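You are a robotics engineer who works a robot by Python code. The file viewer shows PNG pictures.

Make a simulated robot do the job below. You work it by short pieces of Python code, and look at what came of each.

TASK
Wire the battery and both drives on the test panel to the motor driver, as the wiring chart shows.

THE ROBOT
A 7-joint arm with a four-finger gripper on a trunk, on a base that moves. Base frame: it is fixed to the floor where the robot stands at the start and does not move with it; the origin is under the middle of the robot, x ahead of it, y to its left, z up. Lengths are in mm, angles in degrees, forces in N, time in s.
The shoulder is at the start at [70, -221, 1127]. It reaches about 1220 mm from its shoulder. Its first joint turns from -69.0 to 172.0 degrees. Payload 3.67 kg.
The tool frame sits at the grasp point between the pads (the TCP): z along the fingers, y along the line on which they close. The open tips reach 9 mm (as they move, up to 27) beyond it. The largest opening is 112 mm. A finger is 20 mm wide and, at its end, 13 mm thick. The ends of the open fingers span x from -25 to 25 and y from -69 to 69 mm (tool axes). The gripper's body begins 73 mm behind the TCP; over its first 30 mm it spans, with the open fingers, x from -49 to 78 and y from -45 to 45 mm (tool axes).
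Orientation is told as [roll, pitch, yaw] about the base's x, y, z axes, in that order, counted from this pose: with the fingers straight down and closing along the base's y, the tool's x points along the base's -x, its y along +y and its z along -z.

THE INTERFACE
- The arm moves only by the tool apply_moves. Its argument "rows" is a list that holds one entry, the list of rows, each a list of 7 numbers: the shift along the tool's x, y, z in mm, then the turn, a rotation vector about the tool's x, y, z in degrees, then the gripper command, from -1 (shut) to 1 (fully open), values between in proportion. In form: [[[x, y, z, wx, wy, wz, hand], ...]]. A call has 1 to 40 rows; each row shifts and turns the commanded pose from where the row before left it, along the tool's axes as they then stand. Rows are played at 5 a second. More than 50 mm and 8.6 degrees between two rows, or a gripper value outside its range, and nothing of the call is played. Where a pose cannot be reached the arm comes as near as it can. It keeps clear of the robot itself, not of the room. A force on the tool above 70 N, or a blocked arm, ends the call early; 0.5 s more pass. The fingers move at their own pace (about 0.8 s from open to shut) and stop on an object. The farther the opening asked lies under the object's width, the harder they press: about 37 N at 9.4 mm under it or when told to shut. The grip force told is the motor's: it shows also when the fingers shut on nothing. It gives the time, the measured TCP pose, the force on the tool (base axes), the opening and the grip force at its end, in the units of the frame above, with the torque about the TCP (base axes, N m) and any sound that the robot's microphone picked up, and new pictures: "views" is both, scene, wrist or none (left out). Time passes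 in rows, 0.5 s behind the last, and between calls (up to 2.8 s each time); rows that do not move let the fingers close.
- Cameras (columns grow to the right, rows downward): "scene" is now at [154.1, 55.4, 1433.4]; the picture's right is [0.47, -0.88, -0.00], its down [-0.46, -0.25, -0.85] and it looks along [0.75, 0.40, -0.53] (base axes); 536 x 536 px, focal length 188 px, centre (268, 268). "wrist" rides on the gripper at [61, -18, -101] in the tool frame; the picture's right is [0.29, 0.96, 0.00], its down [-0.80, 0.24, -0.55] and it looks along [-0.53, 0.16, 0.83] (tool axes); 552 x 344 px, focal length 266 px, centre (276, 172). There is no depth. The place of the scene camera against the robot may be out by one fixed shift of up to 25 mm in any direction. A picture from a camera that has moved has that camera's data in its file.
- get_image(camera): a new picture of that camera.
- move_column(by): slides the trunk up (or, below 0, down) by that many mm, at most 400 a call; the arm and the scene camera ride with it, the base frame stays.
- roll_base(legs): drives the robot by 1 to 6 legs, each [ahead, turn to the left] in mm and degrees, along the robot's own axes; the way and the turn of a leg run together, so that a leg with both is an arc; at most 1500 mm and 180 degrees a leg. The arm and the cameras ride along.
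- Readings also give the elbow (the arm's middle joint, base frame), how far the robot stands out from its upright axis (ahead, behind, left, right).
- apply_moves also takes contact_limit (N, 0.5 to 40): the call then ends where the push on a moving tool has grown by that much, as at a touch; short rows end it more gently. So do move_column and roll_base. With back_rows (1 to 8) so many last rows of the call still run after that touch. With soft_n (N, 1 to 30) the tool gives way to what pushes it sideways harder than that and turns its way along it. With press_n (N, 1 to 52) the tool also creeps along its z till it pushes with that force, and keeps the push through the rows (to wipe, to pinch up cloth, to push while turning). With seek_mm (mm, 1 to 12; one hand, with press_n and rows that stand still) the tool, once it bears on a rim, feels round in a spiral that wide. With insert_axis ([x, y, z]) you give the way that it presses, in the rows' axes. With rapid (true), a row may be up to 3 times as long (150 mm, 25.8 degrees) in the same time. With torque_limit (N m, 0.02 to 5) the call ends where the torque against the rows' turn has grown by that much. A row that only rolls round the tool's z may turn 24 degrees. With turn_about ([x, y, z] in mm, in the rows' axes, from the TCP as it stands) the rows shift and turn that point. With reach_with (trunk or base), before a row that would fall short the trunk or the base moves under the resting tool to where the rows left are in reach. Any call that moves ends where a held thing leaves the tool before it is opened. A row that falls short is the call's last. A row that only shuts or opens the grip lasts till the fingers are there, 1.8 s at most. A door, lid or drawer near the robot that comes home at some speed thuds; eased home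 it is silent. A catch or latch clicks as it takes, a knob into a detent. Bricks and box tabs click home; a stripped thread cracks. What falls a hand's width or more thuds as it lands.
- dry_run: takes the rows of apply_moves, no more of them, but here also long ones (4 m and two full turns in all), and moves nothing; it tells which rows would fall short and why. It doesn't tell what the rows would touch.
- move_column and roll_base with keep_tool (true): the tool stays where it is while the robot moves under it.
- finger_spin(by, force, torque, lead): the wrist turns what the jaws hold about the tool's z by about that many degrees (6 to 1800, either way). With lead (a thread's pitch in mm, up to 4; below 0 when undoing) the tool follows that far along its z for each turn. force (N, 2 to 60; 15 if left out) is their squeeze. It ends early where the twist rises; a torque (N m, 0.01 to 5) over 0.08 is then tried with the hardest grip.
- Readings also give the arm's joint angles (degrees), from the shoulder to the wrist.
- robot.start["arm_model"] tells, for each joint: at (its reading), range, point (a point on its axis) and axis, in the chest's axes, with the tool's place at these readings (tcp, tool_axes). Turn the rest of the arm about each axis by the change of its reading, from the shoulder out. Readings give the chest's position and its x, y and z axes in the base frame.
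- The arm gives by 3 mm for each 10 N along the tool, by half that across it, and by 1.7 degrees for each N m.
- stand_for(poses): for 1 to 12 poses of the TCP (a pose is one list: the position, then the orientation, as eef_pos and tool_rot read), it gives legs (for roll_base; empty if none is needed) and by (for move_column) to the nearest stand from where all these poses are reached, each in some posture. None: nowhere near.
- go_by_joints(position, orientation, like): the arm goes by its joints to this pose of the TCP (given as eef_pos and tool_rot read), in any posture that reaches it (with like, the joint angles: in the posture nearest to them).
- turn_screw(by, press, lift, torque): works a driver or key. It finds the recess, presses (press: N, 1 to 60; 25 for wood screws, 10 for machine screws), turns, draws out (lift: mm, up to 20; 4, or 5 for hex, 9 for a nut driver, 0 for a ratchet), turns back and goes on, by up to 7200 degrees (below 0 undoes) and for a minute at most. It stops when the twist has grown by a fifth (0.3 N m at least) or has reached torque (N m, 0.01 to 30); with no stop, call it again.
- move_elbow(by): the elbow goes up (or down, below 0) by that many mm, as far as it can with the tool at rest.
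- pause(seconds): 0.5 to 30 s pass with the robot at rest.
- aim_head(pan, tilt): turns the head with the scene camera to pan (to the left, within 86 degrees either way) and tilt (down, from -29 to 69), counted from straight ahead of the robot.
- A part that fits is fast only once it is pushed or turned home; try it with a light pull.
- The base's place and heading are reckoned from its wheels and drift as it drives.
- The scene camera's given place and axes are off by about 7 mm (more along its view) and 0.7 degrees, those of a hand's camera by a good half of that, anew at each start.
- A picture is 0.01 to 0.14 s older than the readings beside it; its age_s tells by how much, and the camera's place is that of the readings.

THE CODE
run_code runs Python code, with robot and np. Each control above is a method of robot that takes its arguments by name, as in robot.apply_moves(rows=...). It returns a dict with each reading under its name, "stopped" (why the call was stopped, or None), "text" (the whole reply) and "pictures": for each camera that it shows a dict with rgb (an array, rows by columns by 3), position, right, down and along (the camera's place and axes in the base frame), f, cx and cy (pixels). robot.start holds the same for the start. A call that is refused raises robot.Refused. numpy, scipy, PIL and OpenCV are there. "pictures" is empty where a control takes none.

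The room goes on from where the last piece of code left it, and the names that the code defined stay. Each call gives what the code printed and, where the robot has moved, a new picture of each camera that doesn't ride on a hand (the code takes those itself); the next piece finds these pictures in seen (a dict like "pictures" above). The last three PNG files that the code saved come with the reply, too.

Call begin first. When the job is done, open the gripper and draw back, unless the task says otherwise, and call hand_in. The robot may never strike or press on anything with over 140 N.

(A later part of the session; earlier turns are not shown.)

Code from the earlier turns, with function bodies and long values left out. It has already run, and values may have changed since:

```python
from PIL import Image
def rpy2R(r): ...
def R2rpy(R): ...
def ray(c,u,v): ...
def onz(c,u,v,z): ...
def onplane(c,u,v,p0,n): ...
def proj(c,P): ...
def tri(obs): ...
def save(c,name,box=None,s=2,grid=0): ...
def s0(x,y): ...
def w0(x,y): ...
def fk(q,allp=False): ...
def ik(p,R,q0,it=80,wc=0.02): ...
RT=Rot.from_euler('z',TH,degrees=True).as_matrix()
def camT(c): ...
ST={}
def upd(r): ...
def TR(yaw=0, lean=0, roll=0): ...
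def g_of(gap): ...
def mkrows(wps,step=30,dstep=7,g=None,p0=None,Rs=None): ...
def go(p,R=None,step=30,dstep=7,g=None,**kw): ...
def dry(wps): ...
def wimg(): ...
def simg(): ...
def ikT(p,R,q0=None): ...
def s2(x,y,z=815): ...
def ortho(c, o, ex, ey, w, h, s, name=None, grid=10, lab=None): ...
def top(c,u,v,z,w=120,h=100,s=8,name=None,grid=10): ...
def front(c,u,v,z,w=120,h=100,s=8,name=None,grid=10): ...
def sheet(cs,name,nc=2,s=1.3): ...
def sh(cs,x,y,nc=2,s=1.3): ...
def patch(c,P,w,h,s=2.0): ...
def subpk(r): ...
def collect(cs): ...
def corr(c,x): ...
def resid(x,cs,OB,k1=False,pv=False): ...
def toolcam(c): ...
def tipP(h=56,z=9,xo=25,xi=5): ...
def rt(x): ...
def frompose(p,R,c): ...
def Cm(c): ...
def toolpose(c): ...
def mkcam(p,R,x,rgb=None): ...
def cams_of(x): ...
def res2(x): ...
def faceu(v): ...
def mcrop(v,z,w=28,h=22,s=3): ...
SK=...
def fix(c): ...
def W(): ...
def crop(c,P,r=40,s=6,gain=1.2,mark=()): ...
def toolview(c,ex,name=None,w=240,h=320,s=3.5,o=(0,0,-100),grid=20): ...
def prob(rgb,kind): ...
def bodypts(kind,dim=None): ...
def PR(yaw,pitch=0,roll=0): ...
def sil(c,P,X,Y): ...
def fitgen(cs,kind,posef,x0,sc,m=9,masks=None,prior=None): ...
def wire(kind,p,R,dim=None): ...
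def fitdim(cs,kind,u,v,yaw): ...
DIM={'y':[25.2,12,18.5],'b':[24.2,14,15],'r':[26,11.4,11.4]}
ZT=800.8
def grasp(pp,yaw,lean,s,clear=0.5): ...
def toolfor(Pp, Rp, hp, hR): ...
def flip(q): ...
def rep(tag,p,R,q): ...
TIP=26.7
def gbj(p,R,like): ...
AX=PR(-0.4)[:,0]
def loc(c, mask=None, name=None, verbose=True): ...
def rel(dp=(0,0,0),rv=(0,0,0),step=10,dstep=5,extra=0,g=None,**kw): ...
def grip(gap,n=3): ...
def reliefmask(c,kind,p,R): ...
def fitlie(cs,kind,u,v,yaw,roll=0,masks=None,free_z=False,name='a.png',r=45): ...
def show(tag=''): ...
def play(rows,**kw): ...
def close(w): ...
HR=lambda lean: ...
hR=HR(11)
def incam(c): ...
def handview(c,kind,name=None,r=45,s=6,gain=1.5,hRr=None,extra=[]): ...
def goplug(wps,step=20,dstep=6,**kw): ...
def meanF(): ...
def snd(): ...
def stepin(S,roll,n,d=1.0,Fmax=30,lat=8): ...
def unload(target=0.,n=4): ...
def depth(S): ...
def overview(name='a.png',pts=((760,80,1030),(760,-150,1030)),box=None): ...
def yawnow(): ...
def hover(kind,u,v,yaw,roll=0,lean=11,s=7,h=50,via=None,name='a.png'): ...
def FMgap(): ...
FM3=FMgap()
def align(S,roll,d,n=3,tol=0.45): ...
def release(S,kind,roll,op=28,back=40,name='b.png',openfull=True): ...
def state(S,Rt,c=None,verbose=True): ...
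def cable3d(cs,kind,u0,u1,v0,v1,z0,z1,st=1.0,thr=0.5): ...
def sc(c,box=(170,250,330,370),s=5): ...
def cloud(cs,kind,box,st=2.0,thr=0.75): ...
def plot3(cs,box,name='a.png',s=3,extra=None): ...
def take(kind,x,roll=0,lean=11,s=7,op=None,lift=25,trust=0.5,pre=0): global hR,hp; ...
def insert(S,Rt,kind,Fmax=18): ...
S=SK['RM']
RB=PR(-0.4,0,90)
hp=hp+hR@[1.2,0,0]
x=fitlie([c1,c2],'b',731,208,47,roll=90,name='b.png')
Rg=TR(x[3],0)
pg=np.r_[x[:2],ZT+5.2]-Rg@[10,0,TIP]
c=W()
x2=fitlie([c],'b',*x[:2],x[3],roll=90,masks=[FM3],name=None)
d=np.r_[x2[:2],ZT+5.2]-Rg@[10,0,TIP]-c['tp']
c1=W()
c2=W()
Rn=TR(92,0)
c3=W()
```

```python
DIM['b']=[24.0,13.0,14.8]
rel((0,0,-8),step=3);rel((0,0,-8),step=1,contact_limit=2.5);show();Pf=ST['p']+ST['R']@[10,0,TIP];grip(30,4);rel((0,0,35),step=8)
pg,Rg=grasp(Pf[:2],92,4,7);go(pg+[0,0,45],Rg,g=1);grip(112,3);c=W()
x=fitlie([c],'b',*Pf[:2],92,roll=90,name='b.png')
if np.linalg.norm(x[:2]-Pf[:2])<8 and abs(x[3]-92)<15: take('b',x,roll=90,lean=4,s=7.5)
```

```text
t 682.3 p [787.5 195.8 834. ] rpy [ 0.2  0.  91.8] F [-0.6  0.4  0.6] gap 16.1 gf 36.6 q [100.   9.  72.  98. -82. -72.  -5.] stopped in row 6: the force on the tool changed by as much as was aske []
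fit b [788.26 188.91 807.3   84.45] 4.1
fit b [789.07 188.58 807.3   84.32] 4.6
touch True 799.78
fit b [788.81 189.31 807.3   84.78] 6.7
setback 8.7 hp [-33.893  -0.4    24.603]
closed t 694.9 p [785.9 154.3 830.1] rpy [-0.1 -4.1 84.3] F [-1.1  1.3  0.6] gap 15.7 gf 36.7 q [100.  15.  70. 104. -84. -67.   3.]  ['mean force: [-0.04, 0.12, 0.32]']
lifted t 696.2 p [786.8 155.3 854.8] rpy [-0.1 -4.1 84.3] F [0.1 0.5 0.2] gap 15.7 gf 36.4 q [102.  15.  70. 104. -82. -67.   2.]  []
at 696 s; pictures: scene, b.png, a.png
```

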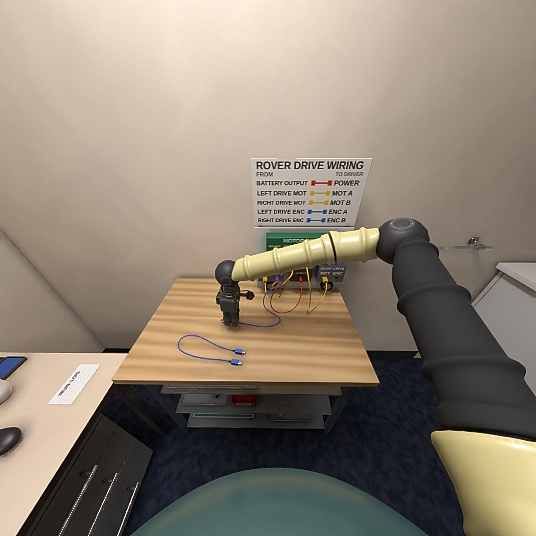

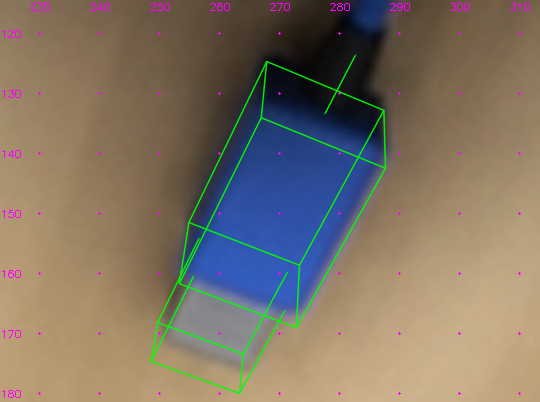

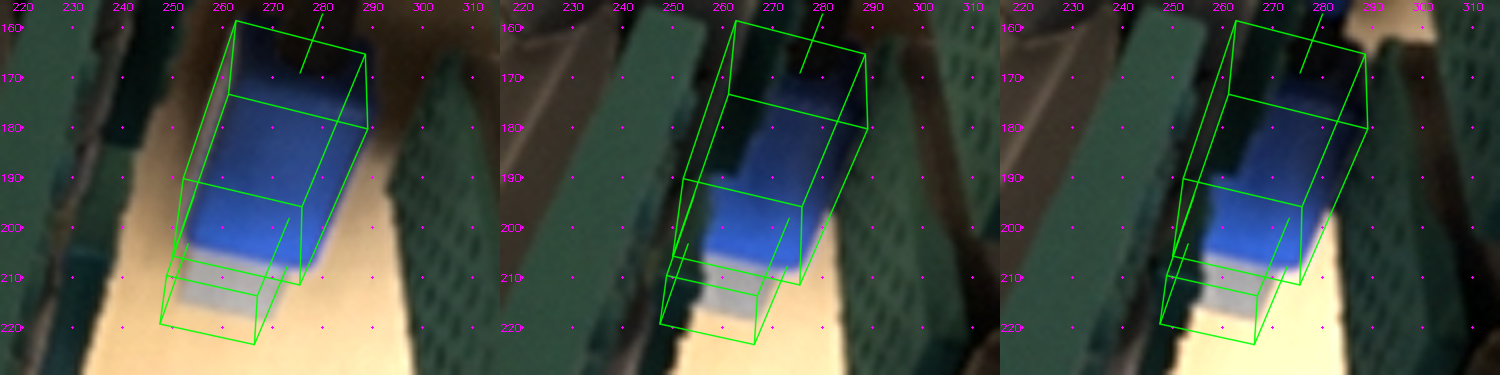

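```python
hp=hp+hR@[-1.2,0,0]
S=SK['EA'];RB=PR(-0.4,0,90)
goplug([((770,150,900),PR(60,0,90)),((750,30,960),PR(10,0,90)),((760,-110,1020),PR(0,0,90)),((810,-195,1055),RB),((900,-196,1045),RB)],step=12,contact_limit=5);show()
if not ST['r']['stopped']:
    goplug([(S-AX*28,RB)],step=12,contact_limit=5);e,cc=align(S,RB,17)
    handview(cc,'b','a.png',r=45,s=8,gain=2.)
save(simg(),'b.png',box=(190,200,430,400),s=5)
```

```text
t 720.0 p [ 865.  -194.9 1067.8] rpy [ 0.1 -3.8 -0.7] F [-0.2  0.1  0.1] gap 15.7 gf 36.5 q [123.  47.  65. 107. -72. -82.  56.]  []
loc n 444 face shift [-0.46 -1.1 ] sd [0.51 0.32] corr [-0.54 -0.29 -0.25 -0.13  0.02 -0.07]
plug front rel socket [-28.49  -0.26  -0.62] turn needed [-0.12  0.08 -0.3 ]
loc n 472 face shift [0.02 1.81] sd [0.4  0.49] corr [ 0.39 -0.06  1.34 -0.05 -0.02  0.06]
plug front rel socket [-16.51   0.08  -0.08] turn needed [-0.11  0.12 -0.27]
at 723 s; pictures: scene, a.png, b.png
```

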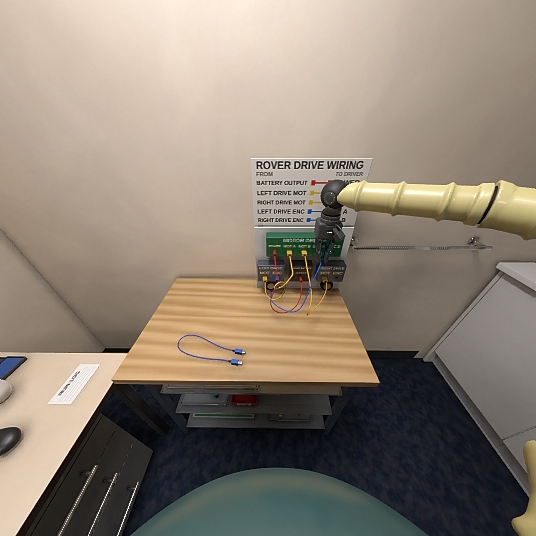

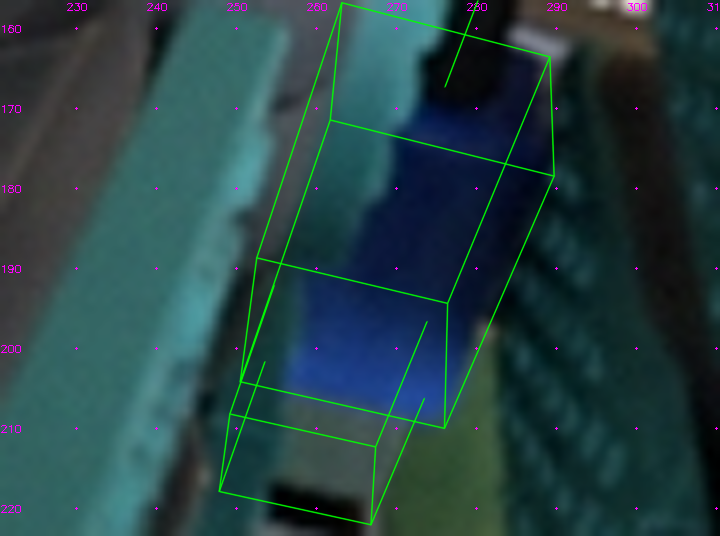

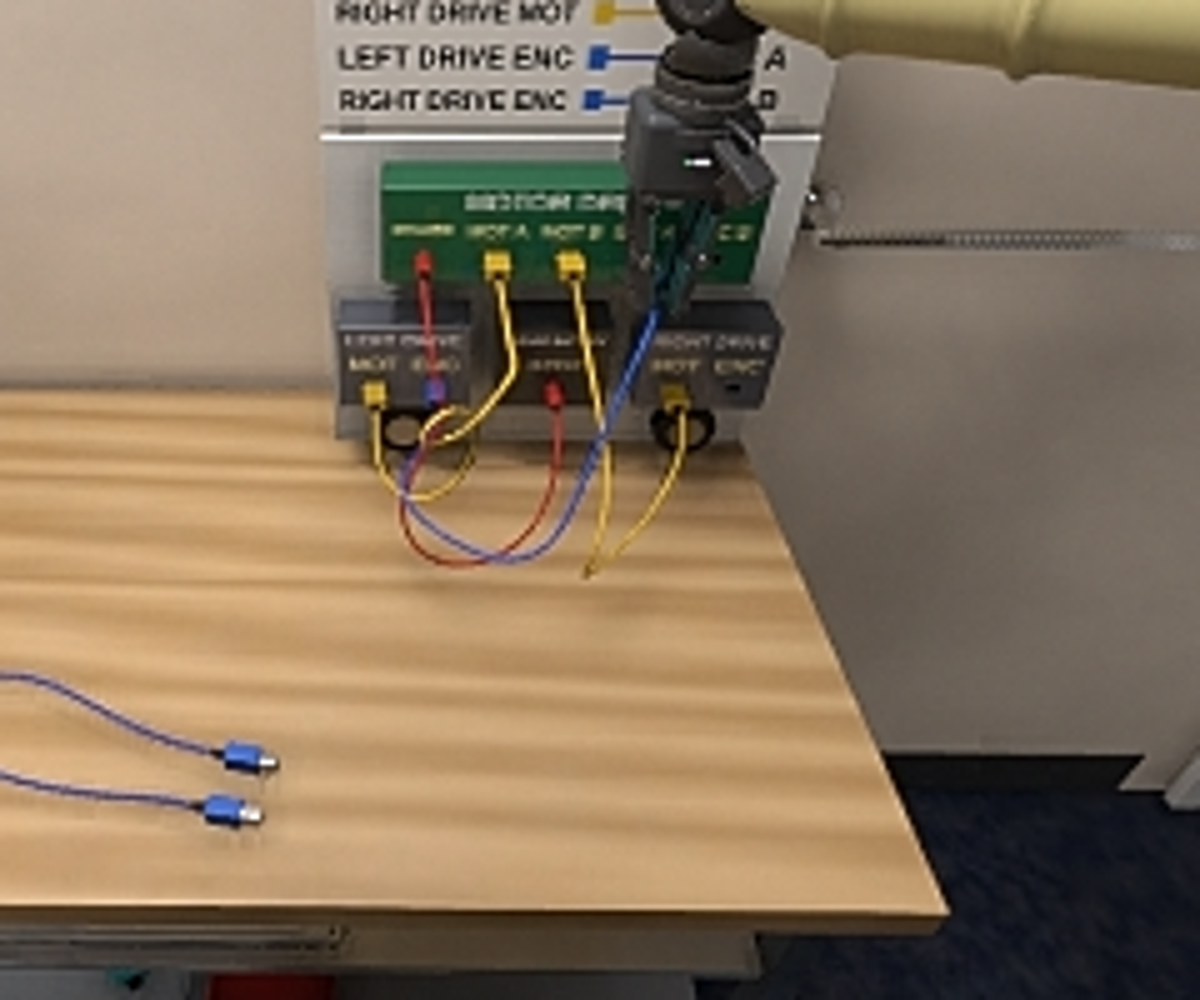

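```python
insert(S,RB,'b',Fmax=17)
```

```text
push t 724.9 p [ 923.6 -195.2 1066. ] rpy [ 0.2 -4.2 -0.1] F [0.2 0.3 0.2] gap 15.7 gf 37.1 q [121.  43.  66.  98. -72. -82.  51.] stopped in row 6: the force on the tool changed by as much as was aske []
loc n 498 face shift [-0.36  0.88] sd [0.34 0.29] corr [ 0.15 -0.1   0.68 -0.11  0.   -0.03]
plug front rel socket [-12.38  -0.03  -0.13] turn needed [-0.11  0.22 -0.29]
0 e [-11.7   -0.27  -0.11] F [-1.2  0.3  0.8] M [ 0.02 -0.02 -0.02] 15.7 [] None
1 e [-11.21  -0.18  -0.11] F [-2.5  0.9  0.8] M [-0.02  0.03  0.02] 15.7 [] None
2 e [-10.02   0.19  -0.1 ] F [-3.7 -0.3  1. ] M [ 0.01  0.04 -0.01] 15.7 [] None
3 e [-8.56  0.34 -0.07] F [-3.8 -1.8  0.3] M [-0.01  0.01 -0.08] 15.7 [] None
4 e [-7.64  0.26 -0.05] F [-5.1 -0.7  0.9] M [-0.    0.04 -0.06] 15.7 [] None
5 e [-7.19  0.22 -0.04] F [-6.3  0.   0.8] M [ 0.    0.06 -0.01] 15.7 [] None
6 e [-6.57  0.25  0.01] F [-7.6 -0.4  1.1] M [ 0.    0.09 -0.03] 15.7 [] None
7 e [-6.23  0.26  0.01] F [-9.4 -0.8  0.6] M [-0.02  0.16 -0.08] 15.7 [] None
8 e [-5.45  0.27  0.07] F [-12.   -1.    0.7] M [-0.03  0.22 -0.07] 15.7 [] None
9 e [-2.95  0.25  0.07] F [-9.  -0.4  0.8] M [-0.01  0.19 -0.03] 15.7 [] None
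10 e [-1.5   0.22  0.09] F [-8.8 -0.3  0.9] M [-0.01  0.19  0.02] 15.7 ['heard: snap'] None
11 e [-1.35  0.23  0.09] F [-12.5   0.5   2.1] M [ 0.    0.22 -0.05] 15.7 [] None
12 e [-1.27  0.26  0.19] F [-16.6   0.6   0.7] M [ 0.02  0.36 -0.03] 15.7 [] None
13 e [-1.19  0.26  0.17] F [-19.4  -0.5   2. ] M [-0.01  0.39 -0.08] 15.7 [] None
at 735 s; pictures: scene, a.png
```

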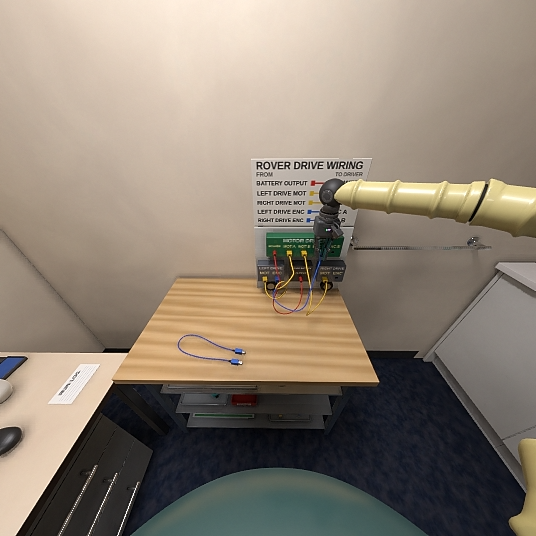

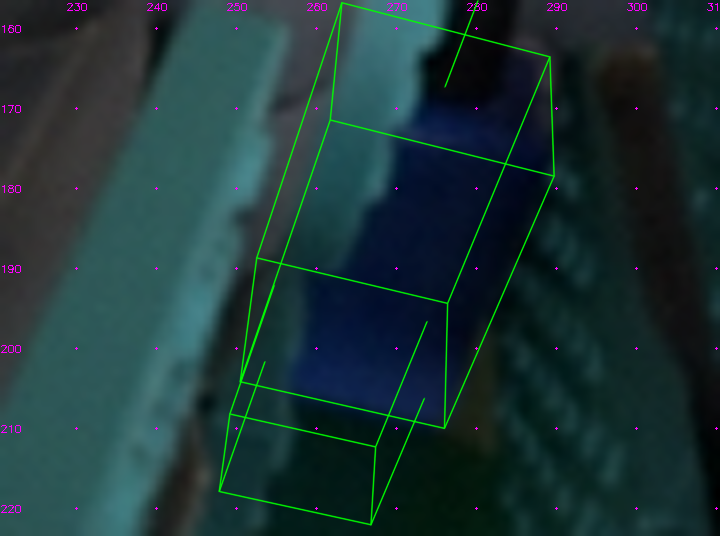

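```python
release(S,'b',90,op=30,openfull=False)
go((800,-200,1130),TR(0,3));go((680,0,1080),TR(30,0),g=1);go((640,125,880),TR(81,0));c=W();show()
x=fitlie([c],'b',633,112,261,name='a.png');Image.fromarray(top(c,650,130,810,w=140,h=110,s=6)).save('c.png')
```

```text
pull [3.  1.3 1.4] moved [-0.14 -0.02 -0.04] []
off t 747.7 p [ 931.7 -194.5 1107.1] rpy [-0.3 -4.1 -0.1] F [ 0.4  0.5 -0.7] gap 30.0 gf 0.1 q [123.  41.  66.  95. -69. -85.  49.]  []
loc n 368 face shift [ 0.31 -1.53] sd [0.93 0.51] corr [-0.8   0.52 -0.31 -0.02  0.03  0.03]
 t 754.5 p [637.5 125.4 880.6] rpy [-0.1  0.  81.2] F [-0.9  0.6 -0.3] gap 111.7 gf 0.1 q [108.  16.  71. 123. -83. -69.  22.]  []
fit b [633.26 114.75 808.2  260.96] 6.1
at 754 s; pictures: scene, b.png, a.png, c.png
```

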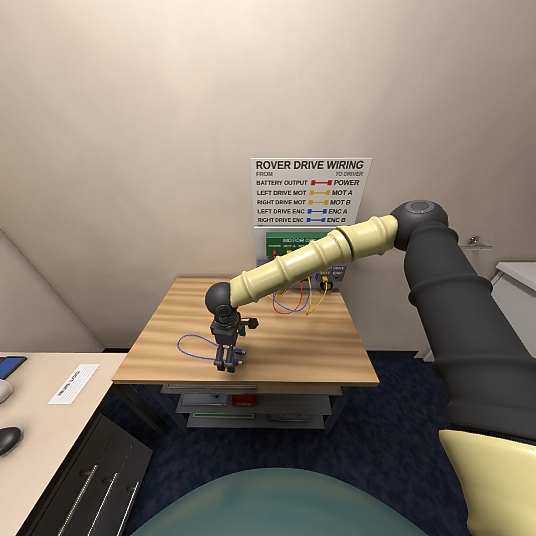

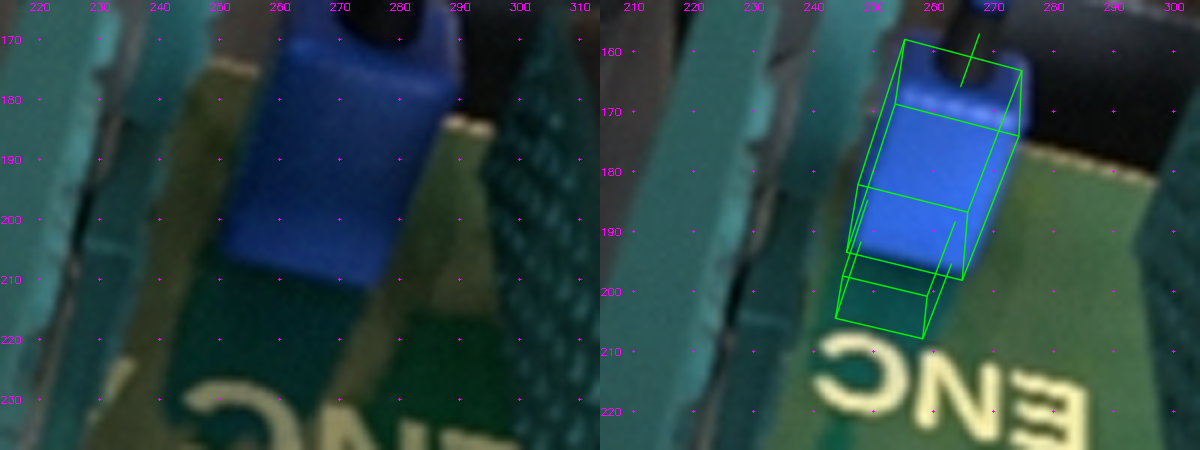

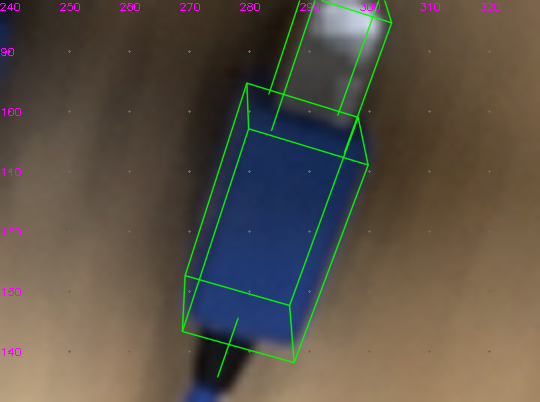

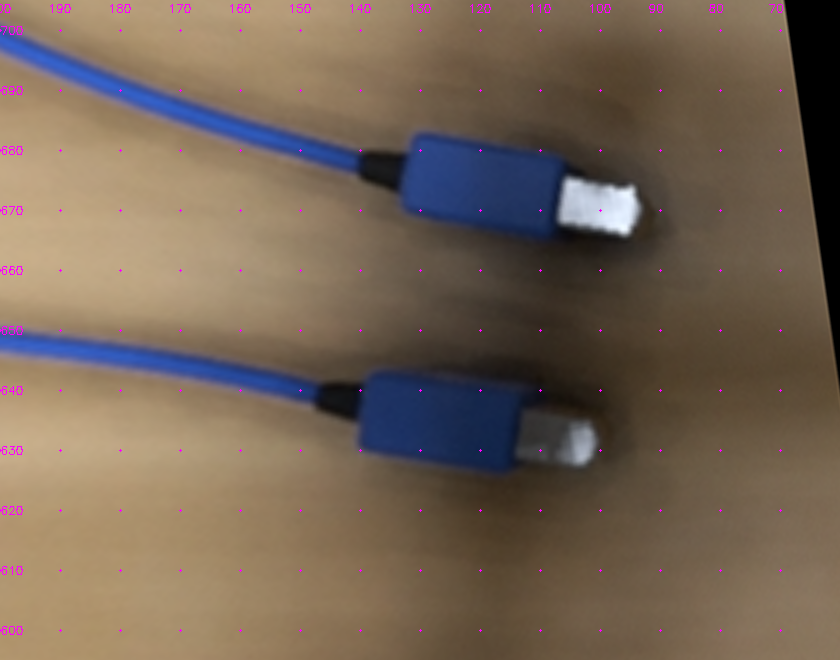

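```python
x=fitlie([c],'b',671,106,260,name=None)
Rg=TR(x[3]-180,0);pg=np.r_[x[:2],ZT+1.5]-Rg@[27,0,TIP]
go(pg+[0,0,40],Rg,g=g_of(26));grip(26,3);go(pg+[0,0,14],Rg,step=8);c=W()
x2=fitlie([c],'b',*x[:2],x[3],masks=[FM3],name=None)
d=np.r_[x2[:2],ZT+1.5]-Rg@[27,0,TIP]-c['tp'];print(d)
if np.linalg.norm(d[:2])>4: d[:2]=0
rel(d,step=2,contact_limit=4);show();c1=W();close(14);show();c2=W();z0=ST['p'][2];rel((0,0,14),step=4)
wps=[]
for P,y in(((690,20),100),((700,-90),125),((735,-190),150)):
    Rn=TR(y,0);wps.append((np.array([*P,z0+14-TIP])-Rn@[27,0,TIP],Rn))
play(mkrows(wps,step=15));c3=W();show()
sheet([c1,c2,c3],'a.png',nc=3,s=1);save(simg(),'b.png',box=(150,230,400,400),s=5)
```

```text
fit b [672.2  107.43 808.2  261.72] 7.0
fit b [671.52 106.31 808.2  262.07] 10.5
[ -0.319  -1.036 -14.183]
 t 759.1 p [675.4 133.3 828.4] rpy [ 0.2  0.1 81.9] F [ 1.   0.3 -0.7] gap 26.3 gf 0.1 q [104.  15.  68. 117. -86. -67.  18.]  []
 t 761.5 p [675.4 133.3 828.2] rpy [ 0.2  0.1 81.2] F [ 0.2 -0.6  0.5] gap 14.1 gf 36.7 q [104.  14.  67. 117. -86. -67.  19.]  ['mean force: [-0.07, 0.03, -0.15]']
 t 767.5 p [ 714.  -177.5  840.8] rpy [  0.2   0.2 150.2] F [-0.1 -0.4  0. ] gap 14.1 gf 36.3 q [110.  51.  58. 128. -90. -70. -76.]  []
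at 768 s; pictures: scene, a.png, b.png
```

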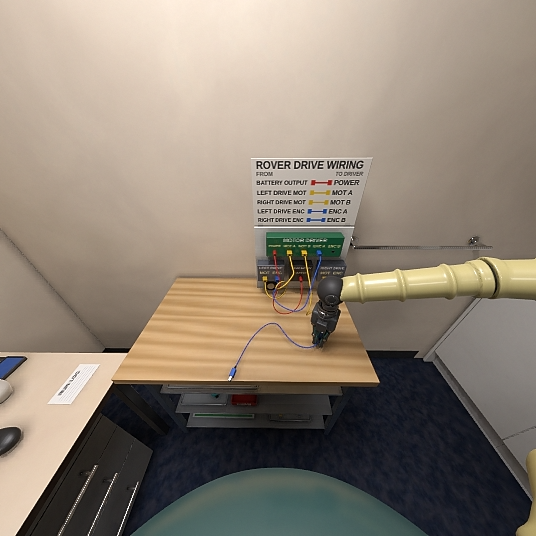

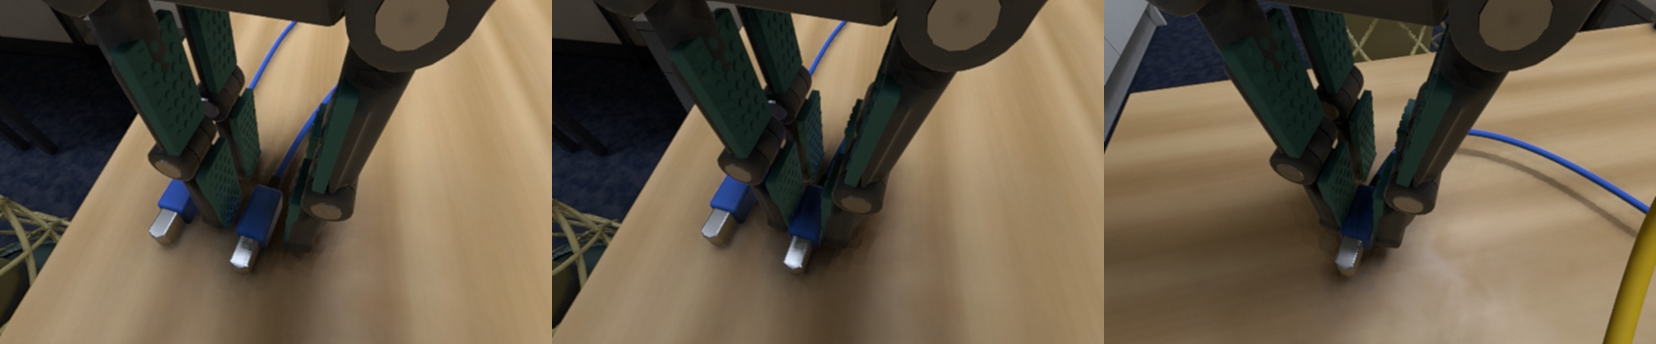

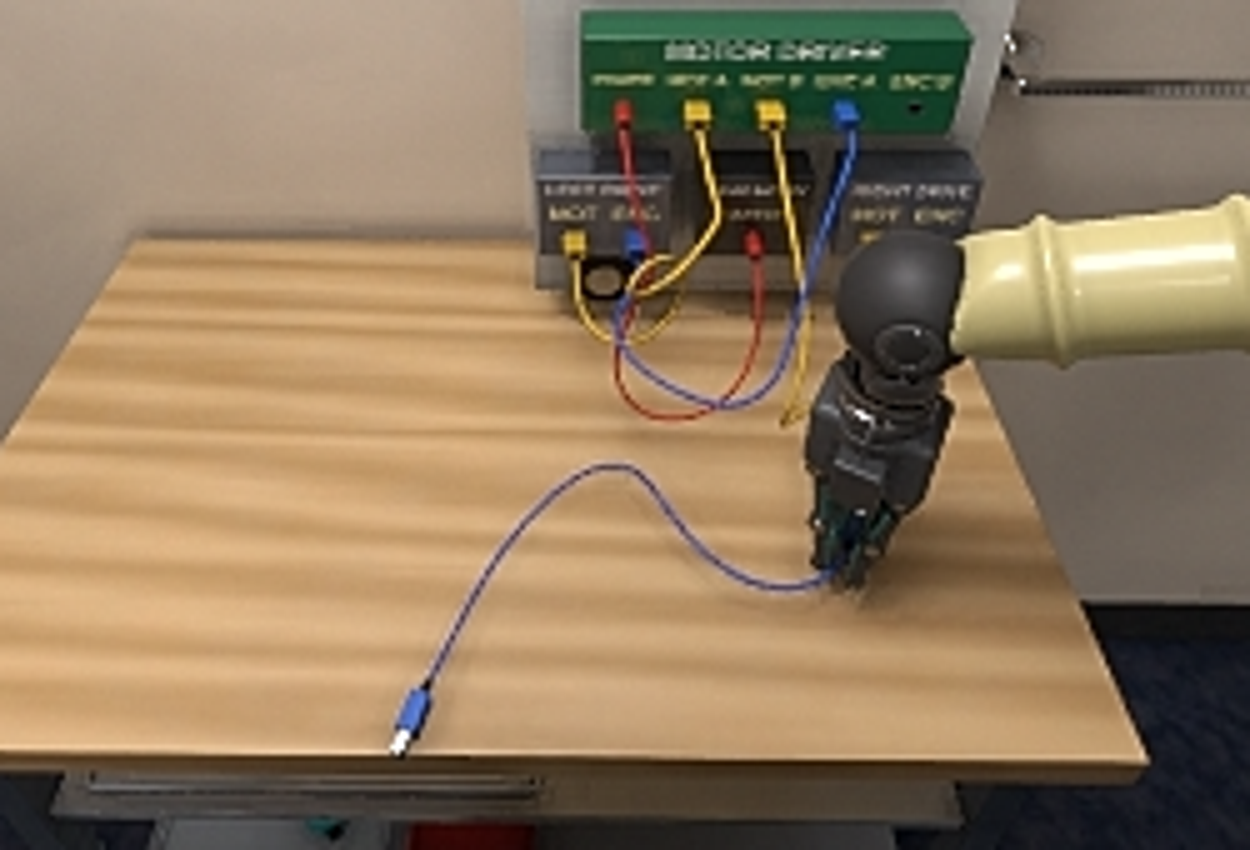

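```python
Rn=TR(140,0);go(np.array([775,-250,z0+14-TIP])-Rn@[27,0,TIP],Rn,step=8,contact_limit=4);s1=simg()
Rn=TR(135,0);go(np.array([815,-295,z0+10-TIP])-Rn@[27,0,TIP],Rn,step=8,contact_limit=4);s2_=simg();show()
sheet([sc(s,box=(210,270,390,400),s=4) for s in(s1,s2_)],'a.png',s=1.1)
```

```text
t 773.4 p [ 795.8 -276.5  839. ] rpy [  0.    0.2 135. ] F [ 0.1 -0.2  1.1] gap 14.1 gf 36.9 q [111.  57.  56. 117. -87. -71. -78.]  []
at 773 s; pictures: scene, a.png
```

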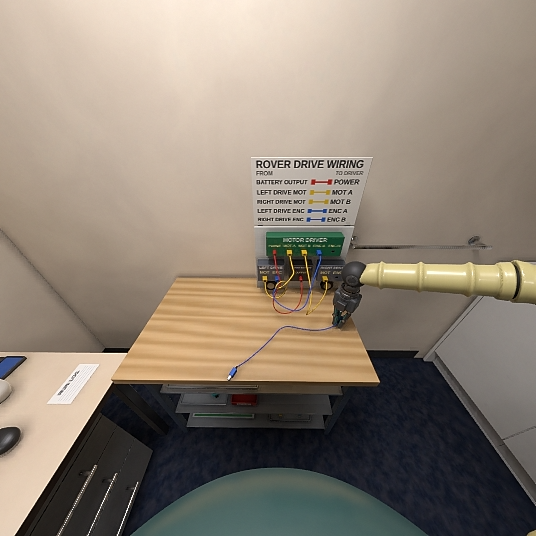

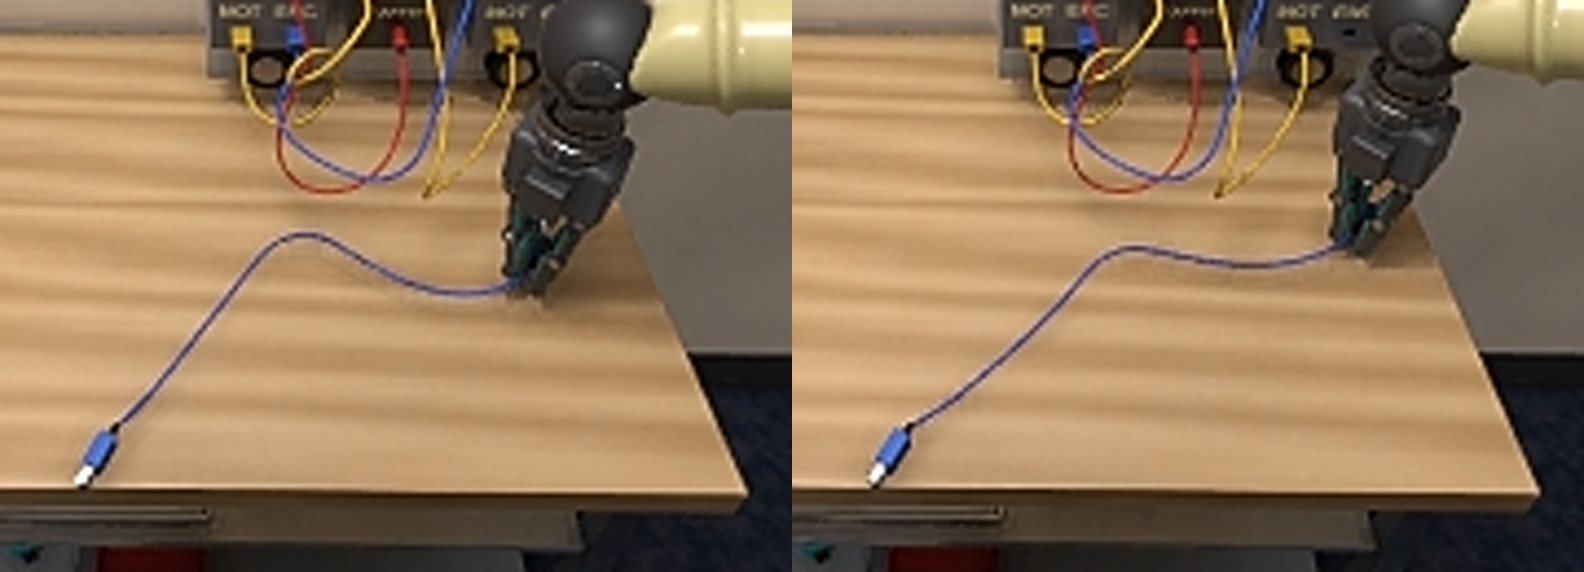

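```python
Rn=TR(122,0);go(np.array([808,-280,z0+5-TIP])-Rn@[27,0,TIP],Rn,step=6);rel((0,0,-9),step=1,contact_limit=2.5);show();Pf=ST['p']+ST['R']@[27,0,TIP]
grip(28,4);rel((0,0,50),step=10);go((730,-280,920),TR(35,0));
pg,Rg=grasp(Pf[:2],-58,11,7);go(pg+[0,0,50],Rg,g=1);grip(112,2);c=W();show()
x=fitlie([c],'b',*Pf[:2],-58,name='b.png');Image.fromarray(top(c,790,-250,810,w=140,h=110,s=6)).save('c.png')
```

```text
t 776.6 p [ 792.8 -257.7  828.8] rpy [  0.1   0.2 122.1] F [ 0.1 -1.2  2.3] gap 14.1 gf 36.6 q [109.  55.  57. 117. -88. -70. -63.] stopped in row 7: the force on the tool changed by as much as was aske []
 t 786.1 p [ 788.2 -248.2  883.7] rpy [ -0.1 -10.9 -57.9] F [ 0.4 -0.4 -0.4] gap 111.8 gf 0.0 q [117.  52.  54. 122. -93. -76. 125.]  ['mean force: [0.05, -0.12, -0.31]']
fit b [ 806.97 -281.52  808.2   -61.83] 4.9
at 786 s; pictures: scene, b.png, c.png
```

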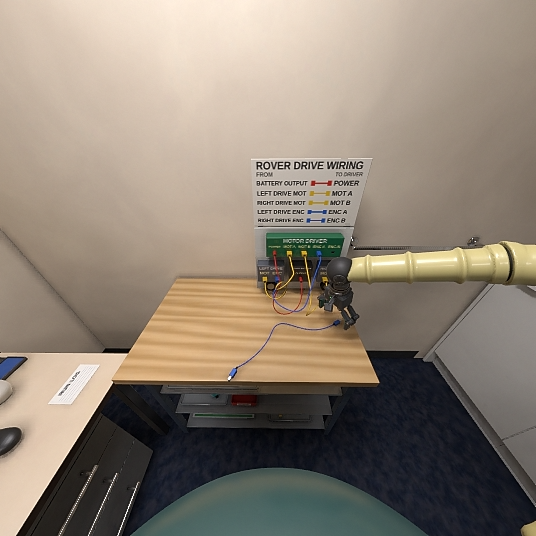

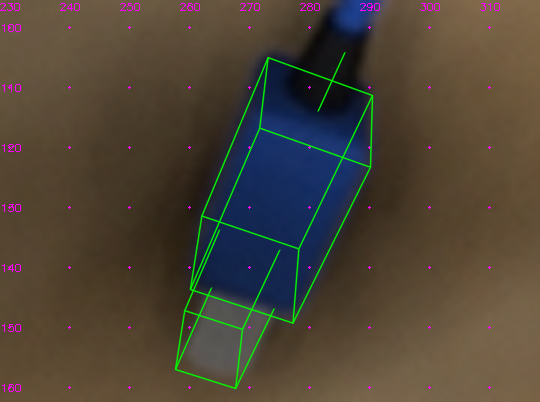

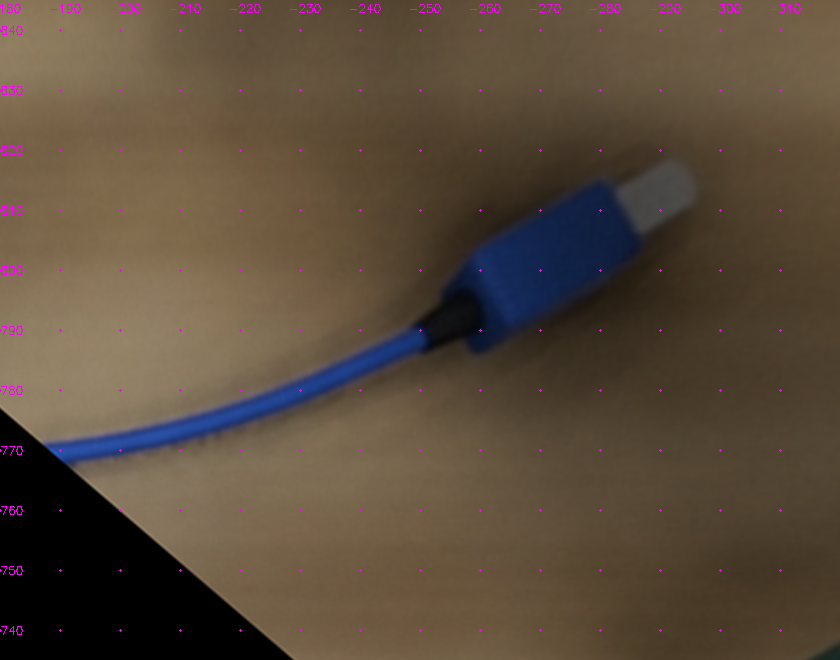

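```python
take('b',x,lean=11,s=8)
```

```text
fit b [ 807.71 -280.11  808.2   -58.14] 6.5
touch True 800.27
fit b [ 808.03 -279.81  808.2   -57.39] 8.6
setback 8.3 hp [-32.728  -0.4    30.688]
closed t 794.6 p [ 788.6 -246.4  834.1] rpy [  0.3 -11.3 -60.3] F [-0.2 -1.5  0.5] gap 14.3 gf 37.4 q [113.  50.  52. 121. -97. -72. 130.]  ['mean force: [-0.1, 0.12, 0.52]']
lifted t 796.0 p [ 788.8 -248.2  857.2] rpy [  0.3 -11.2 -60.2] F [ 0.1 -0.  -0.9] gap 14.3 gf 36.8 q [115.  51.  52. 121. -95. -74. 129.]  []
at 796 s; pictures: scene, a.png
```

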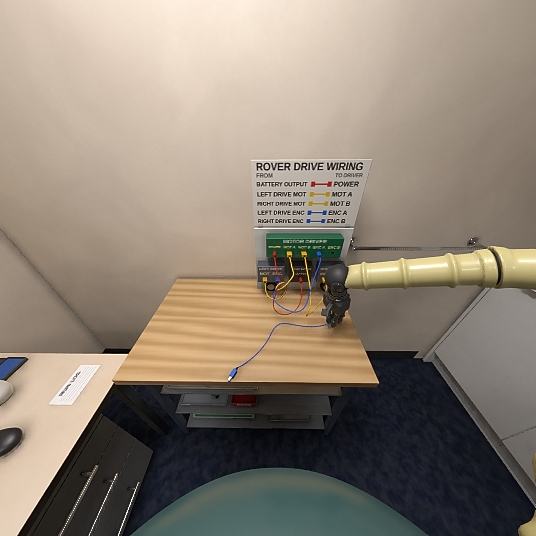

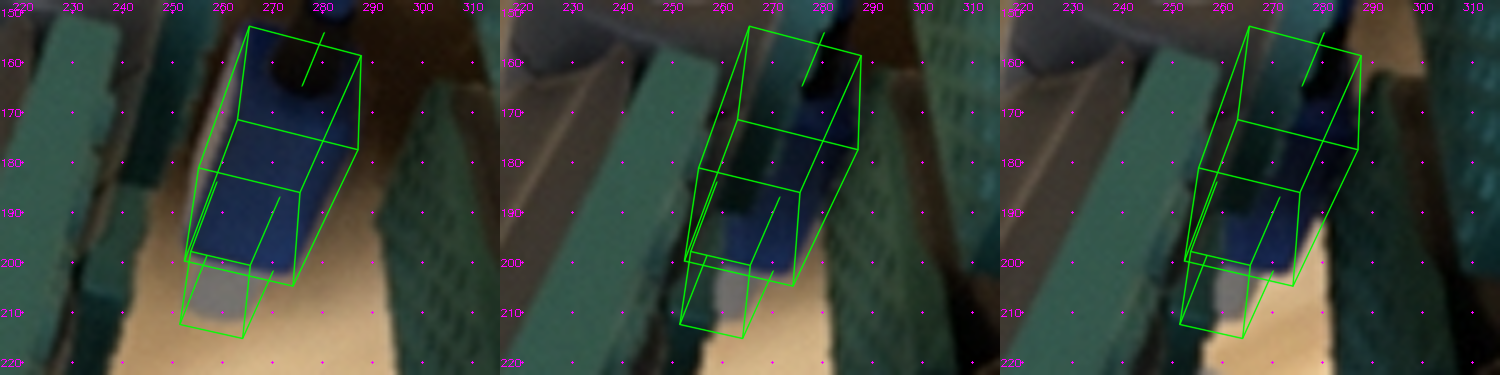

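```python
S=SK['RE'];RB=PR(-0.4,0,90)
goplug([((870,-325,880),PR(-45)),((905,-335,905),PR(-20)),((910,-330,910),PR(-2))],step=10,contact_limit=5);show();s1=simg()
goplug([((910,-322,912),PR(-0.4,0,45)),((915,-310,910),RB)],step=12,dstep=5);show();s2_=simg();print(RT.T@ST['r']['elbow'])
goplug([(S-AX*28,RB)],step=8,contact_limit=5);e,cc=align(S,RB,17)
handview(cc,'b','b.png',r=45,s=8,gain=2.)
sheet([sc(s,box=(210,250,390,400),s=4) for s in(s1,simg())],'a.png',s=1.1)
```

```text
t 802.5 p [ 871.6 -327.7  933.2] rpy [ -0.1 -10.8  -2.2] F [-0.1  0.9 -0.6] gap 14.3 gf 36.7 q [119.  59.  56. 111. -88. -70.  52.]  []
 t 806.9 p [ 876.8 -333.3  909.1] rpy [ 90.1  -0.2 -11.1] F [0.4 0.1 1. ] gap 14.3 gf 37.2 q [ 80.  72.  79.  94.   9. -57. -25.]  []
[ 410.85  -702.781 1084.3  ]
loc n 211 face shift [0.33 1.37] sd [0.39 0.23] corr [-0.72 -0.81  0.28 -0.02 -0.03  0.01]
plug front rel socket [-28.81  -1.25   1.25] turn needed [-0.07  0.07 -0.07]
loc n 262 face shift [-2.22 -0.03] sd [0.5 0.3] corr [ 0.44 -1.52  0.6   0.03  0.01  0.01]
plug front rel socket [-16.2   -1.09  -0.06] turn needed [-0.1   0.07 -0.01]
loc n 265 face shift [-2.18  0.47] sd [0.45 0.23] corr [ 0.02 -1.98  0.59  0.02  0.02  0.01]
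plug front rel socket [-16.28  -0.6    0.26] turn needed [-0.05  0.12  0.09]
loc n 260 face shift [-1.26 -0.23] sd [0.28 0.25] corr [ 0.31 -0.89  0.2   0.01  0.    0.03]
plug front rel socket [-16.62   0.43   0.16] turn needed [-0.08  0.13  0.08]
at 811 s; pictures: scene, b.png, a.png
```

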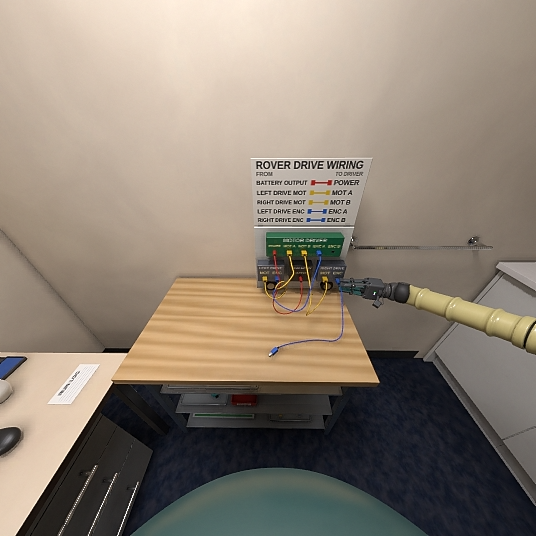

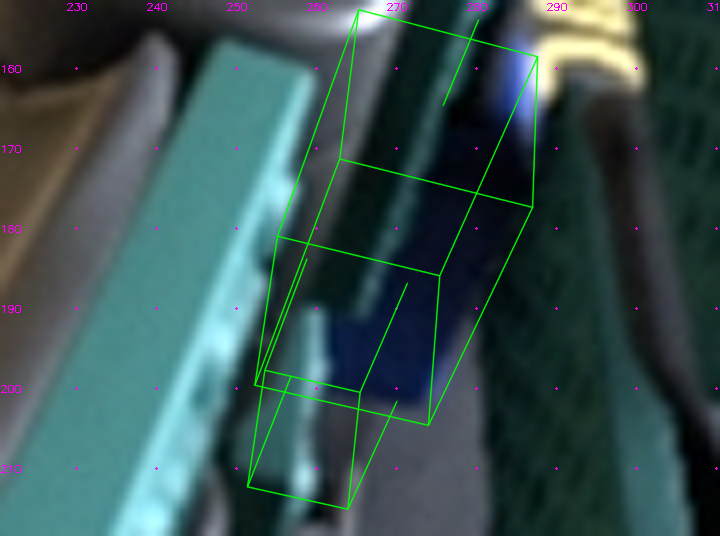

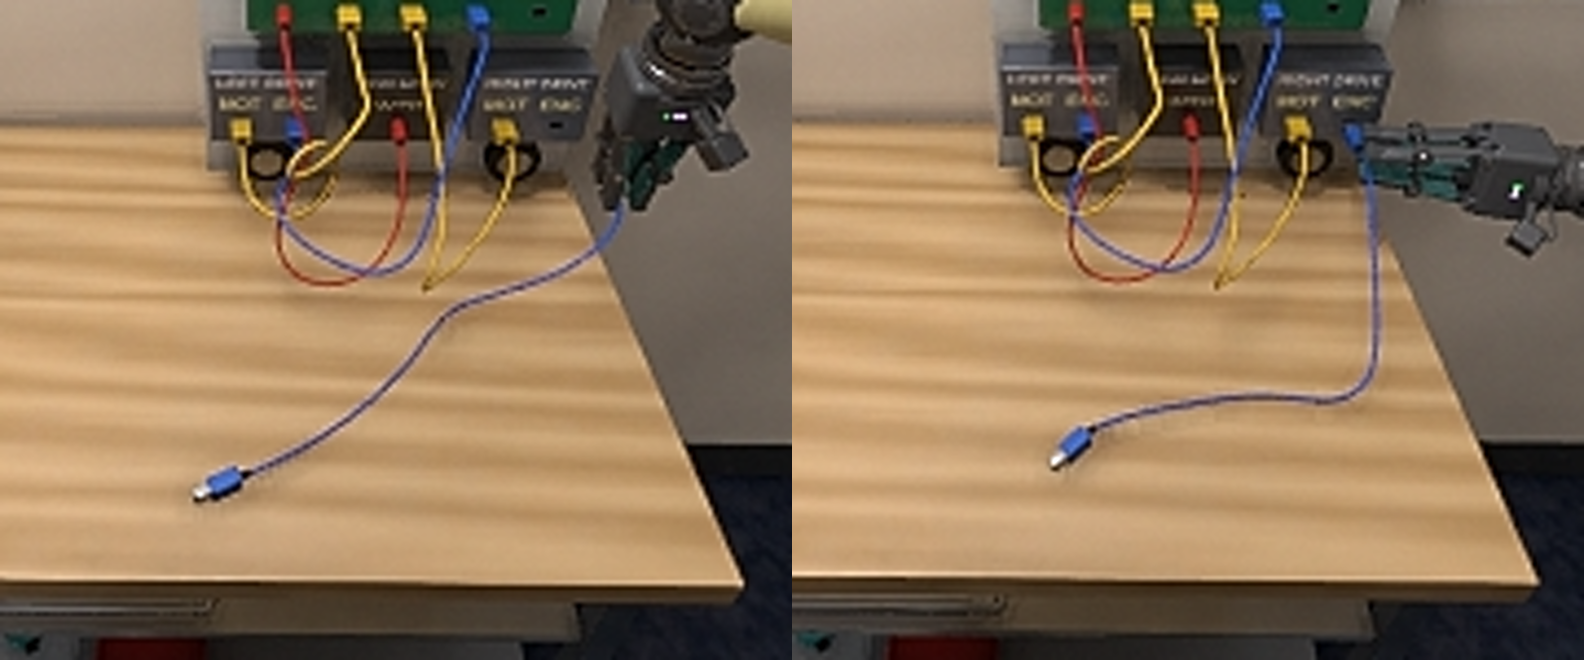

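```python
rel((0,-0.3,0));insert(S,RB,'b',Fmax=17)
```

```text
push t 813.8 p [ 921.2 -322.1  909.8] rpy [ 90.2  -0.2 -11.7] F [ 1.5 -0.4  1.2] gap 14.3 gf 36.7 q [ 80.  68.  78.  89.  10. -58. -25.] stopped in row 10: the force on the tool changed by as much as was ask []
loc n 284 face shift [-0.46  1.08] sd [0.46 0.26] corr [-0.44 -1.09  0.3   0.03  0.01  0.06]
plug front rel socket [-10.58  -0.8    0.4 ] turn needed [-0.17  0.28  0.23]
0 e [-10.59  -0.84   0.37] F [ 0.3 -2.8  1.7] M [ 0.05 -0.15 -0.15] 14.3 [] None
1 e [-9.93 -0.77  0.49] F [-5.  -3.3  2. ] M [ 0.07 -0.16 -0.08] 14.3 [] None
2 e [-8.77 -0.79  0.36] F [-3.9 -3.2  2.3] M [ 0.04 -0.14 -0.06] 14.3 [] None
3 e [-7.61 -0.87  0.29] F [-4.7 -3.   2.2] M [ 0.05 -0.12 -0.04] 14.3 [] None
4 e [-6.71 -0.8   0.36] F [-6.9 -2.8  2.1] M [ 0.07 -0.12  0.05] 14.3 [] None
5 e [-6.36 -0.86  0.54] F [-9.1 -3.4  2.3] M [ 0.09 -0.1   0.06] 14.3 [] None
6 e [-5.76 -0.88  0.29] F [-11.   -4.6   2.2] M [ 0.08 -0.13  0.07] 14.3 [] None
7 e [-5.29 -0.84  0.3 ] F [-12.4  -3.9   2.3] M [ 0.09 -0.12  0.12] 14.3 [] None
8 e [-3.06 -1.    0.22] F [-9.5 -3.5  2.3] M [ 0.09 -0.15  0.09] 14.3 [] None
9 e [-1.58 -0.82  0.31] F [-9.4 -2.5  2.4] M [ 0.04 -0.11  0.04] 14.3 ['heard: snap'] None
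10 e [-1.1  -0.86  0.42] F [-11.8  -3.    0.3] M [ 0.03 -0.07  0.1 ] 14.3 [] None
11 e [-1.04 -0.87  0.42] F [-17.3  -3.1   2. ] M [ 0.04 -0.14  0.21] 14.3 [] None
at 822 s; pictures: scene, a.png
```

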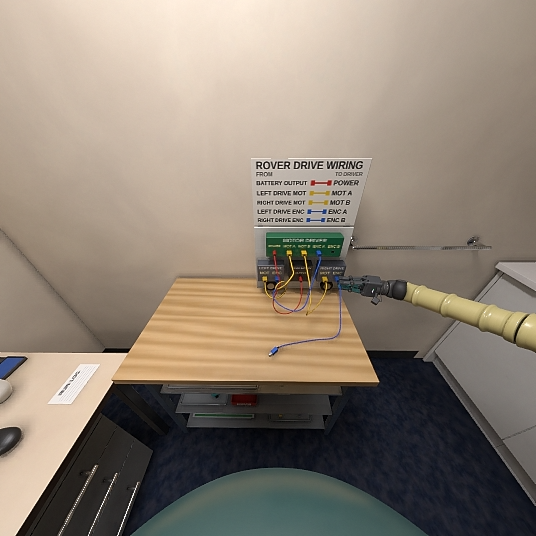

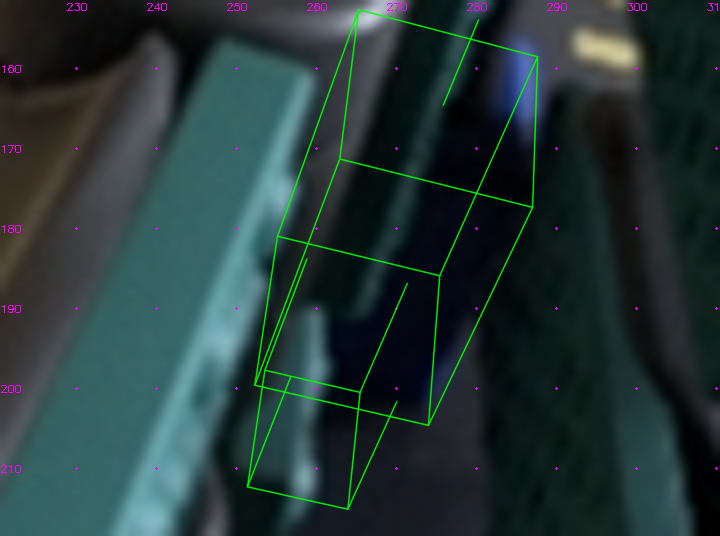

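```python
rel((0,-1,0.5),extra=3);print(meanF())
release(S,'b',90,op=28,openfull=False)
go((840,-400,1020),ST['R']);go((730,-250,1080),TR(0,0));go((690,-60,1000),TR(70,0),g=1);go((700,-40,885),TR(140,5));c1=W();show()
Image.fromarray(top(c1,700,-40,808,w=160,h=130,s=6)).save('c.png')
```

```text
[-17.539  -1.661   0.16 ]
pull [ 2.8 -0.3 -1.2] moved [-0.01  0.03  0.03] []
off t 835.9 p [ 923.7 -361.7  910.1] rpy [ 90.    0.  -11.5] F [-0.4  0.1 -0.3] gap 28.0 gf 0.1 q [ 81.  68.  77.  86.  10. -62. -24.]  []
loc n 193 face shift [-0.15  1.83] sd [0.66 0.4 ] corr [-0.49 -1.15  1.22 -0.01  0.01  0.05]
 t 846.9 p [701.  -40.  883.3] rpy [  0.   -5.2 140.2] F [-0.9 -0.6  0.1] gap 112.2 gf 0.0 q [ 97.  40.  79. 125. -85. -79. -56.]  []
at 847 s; pictures: scene, b.png, c.png
```

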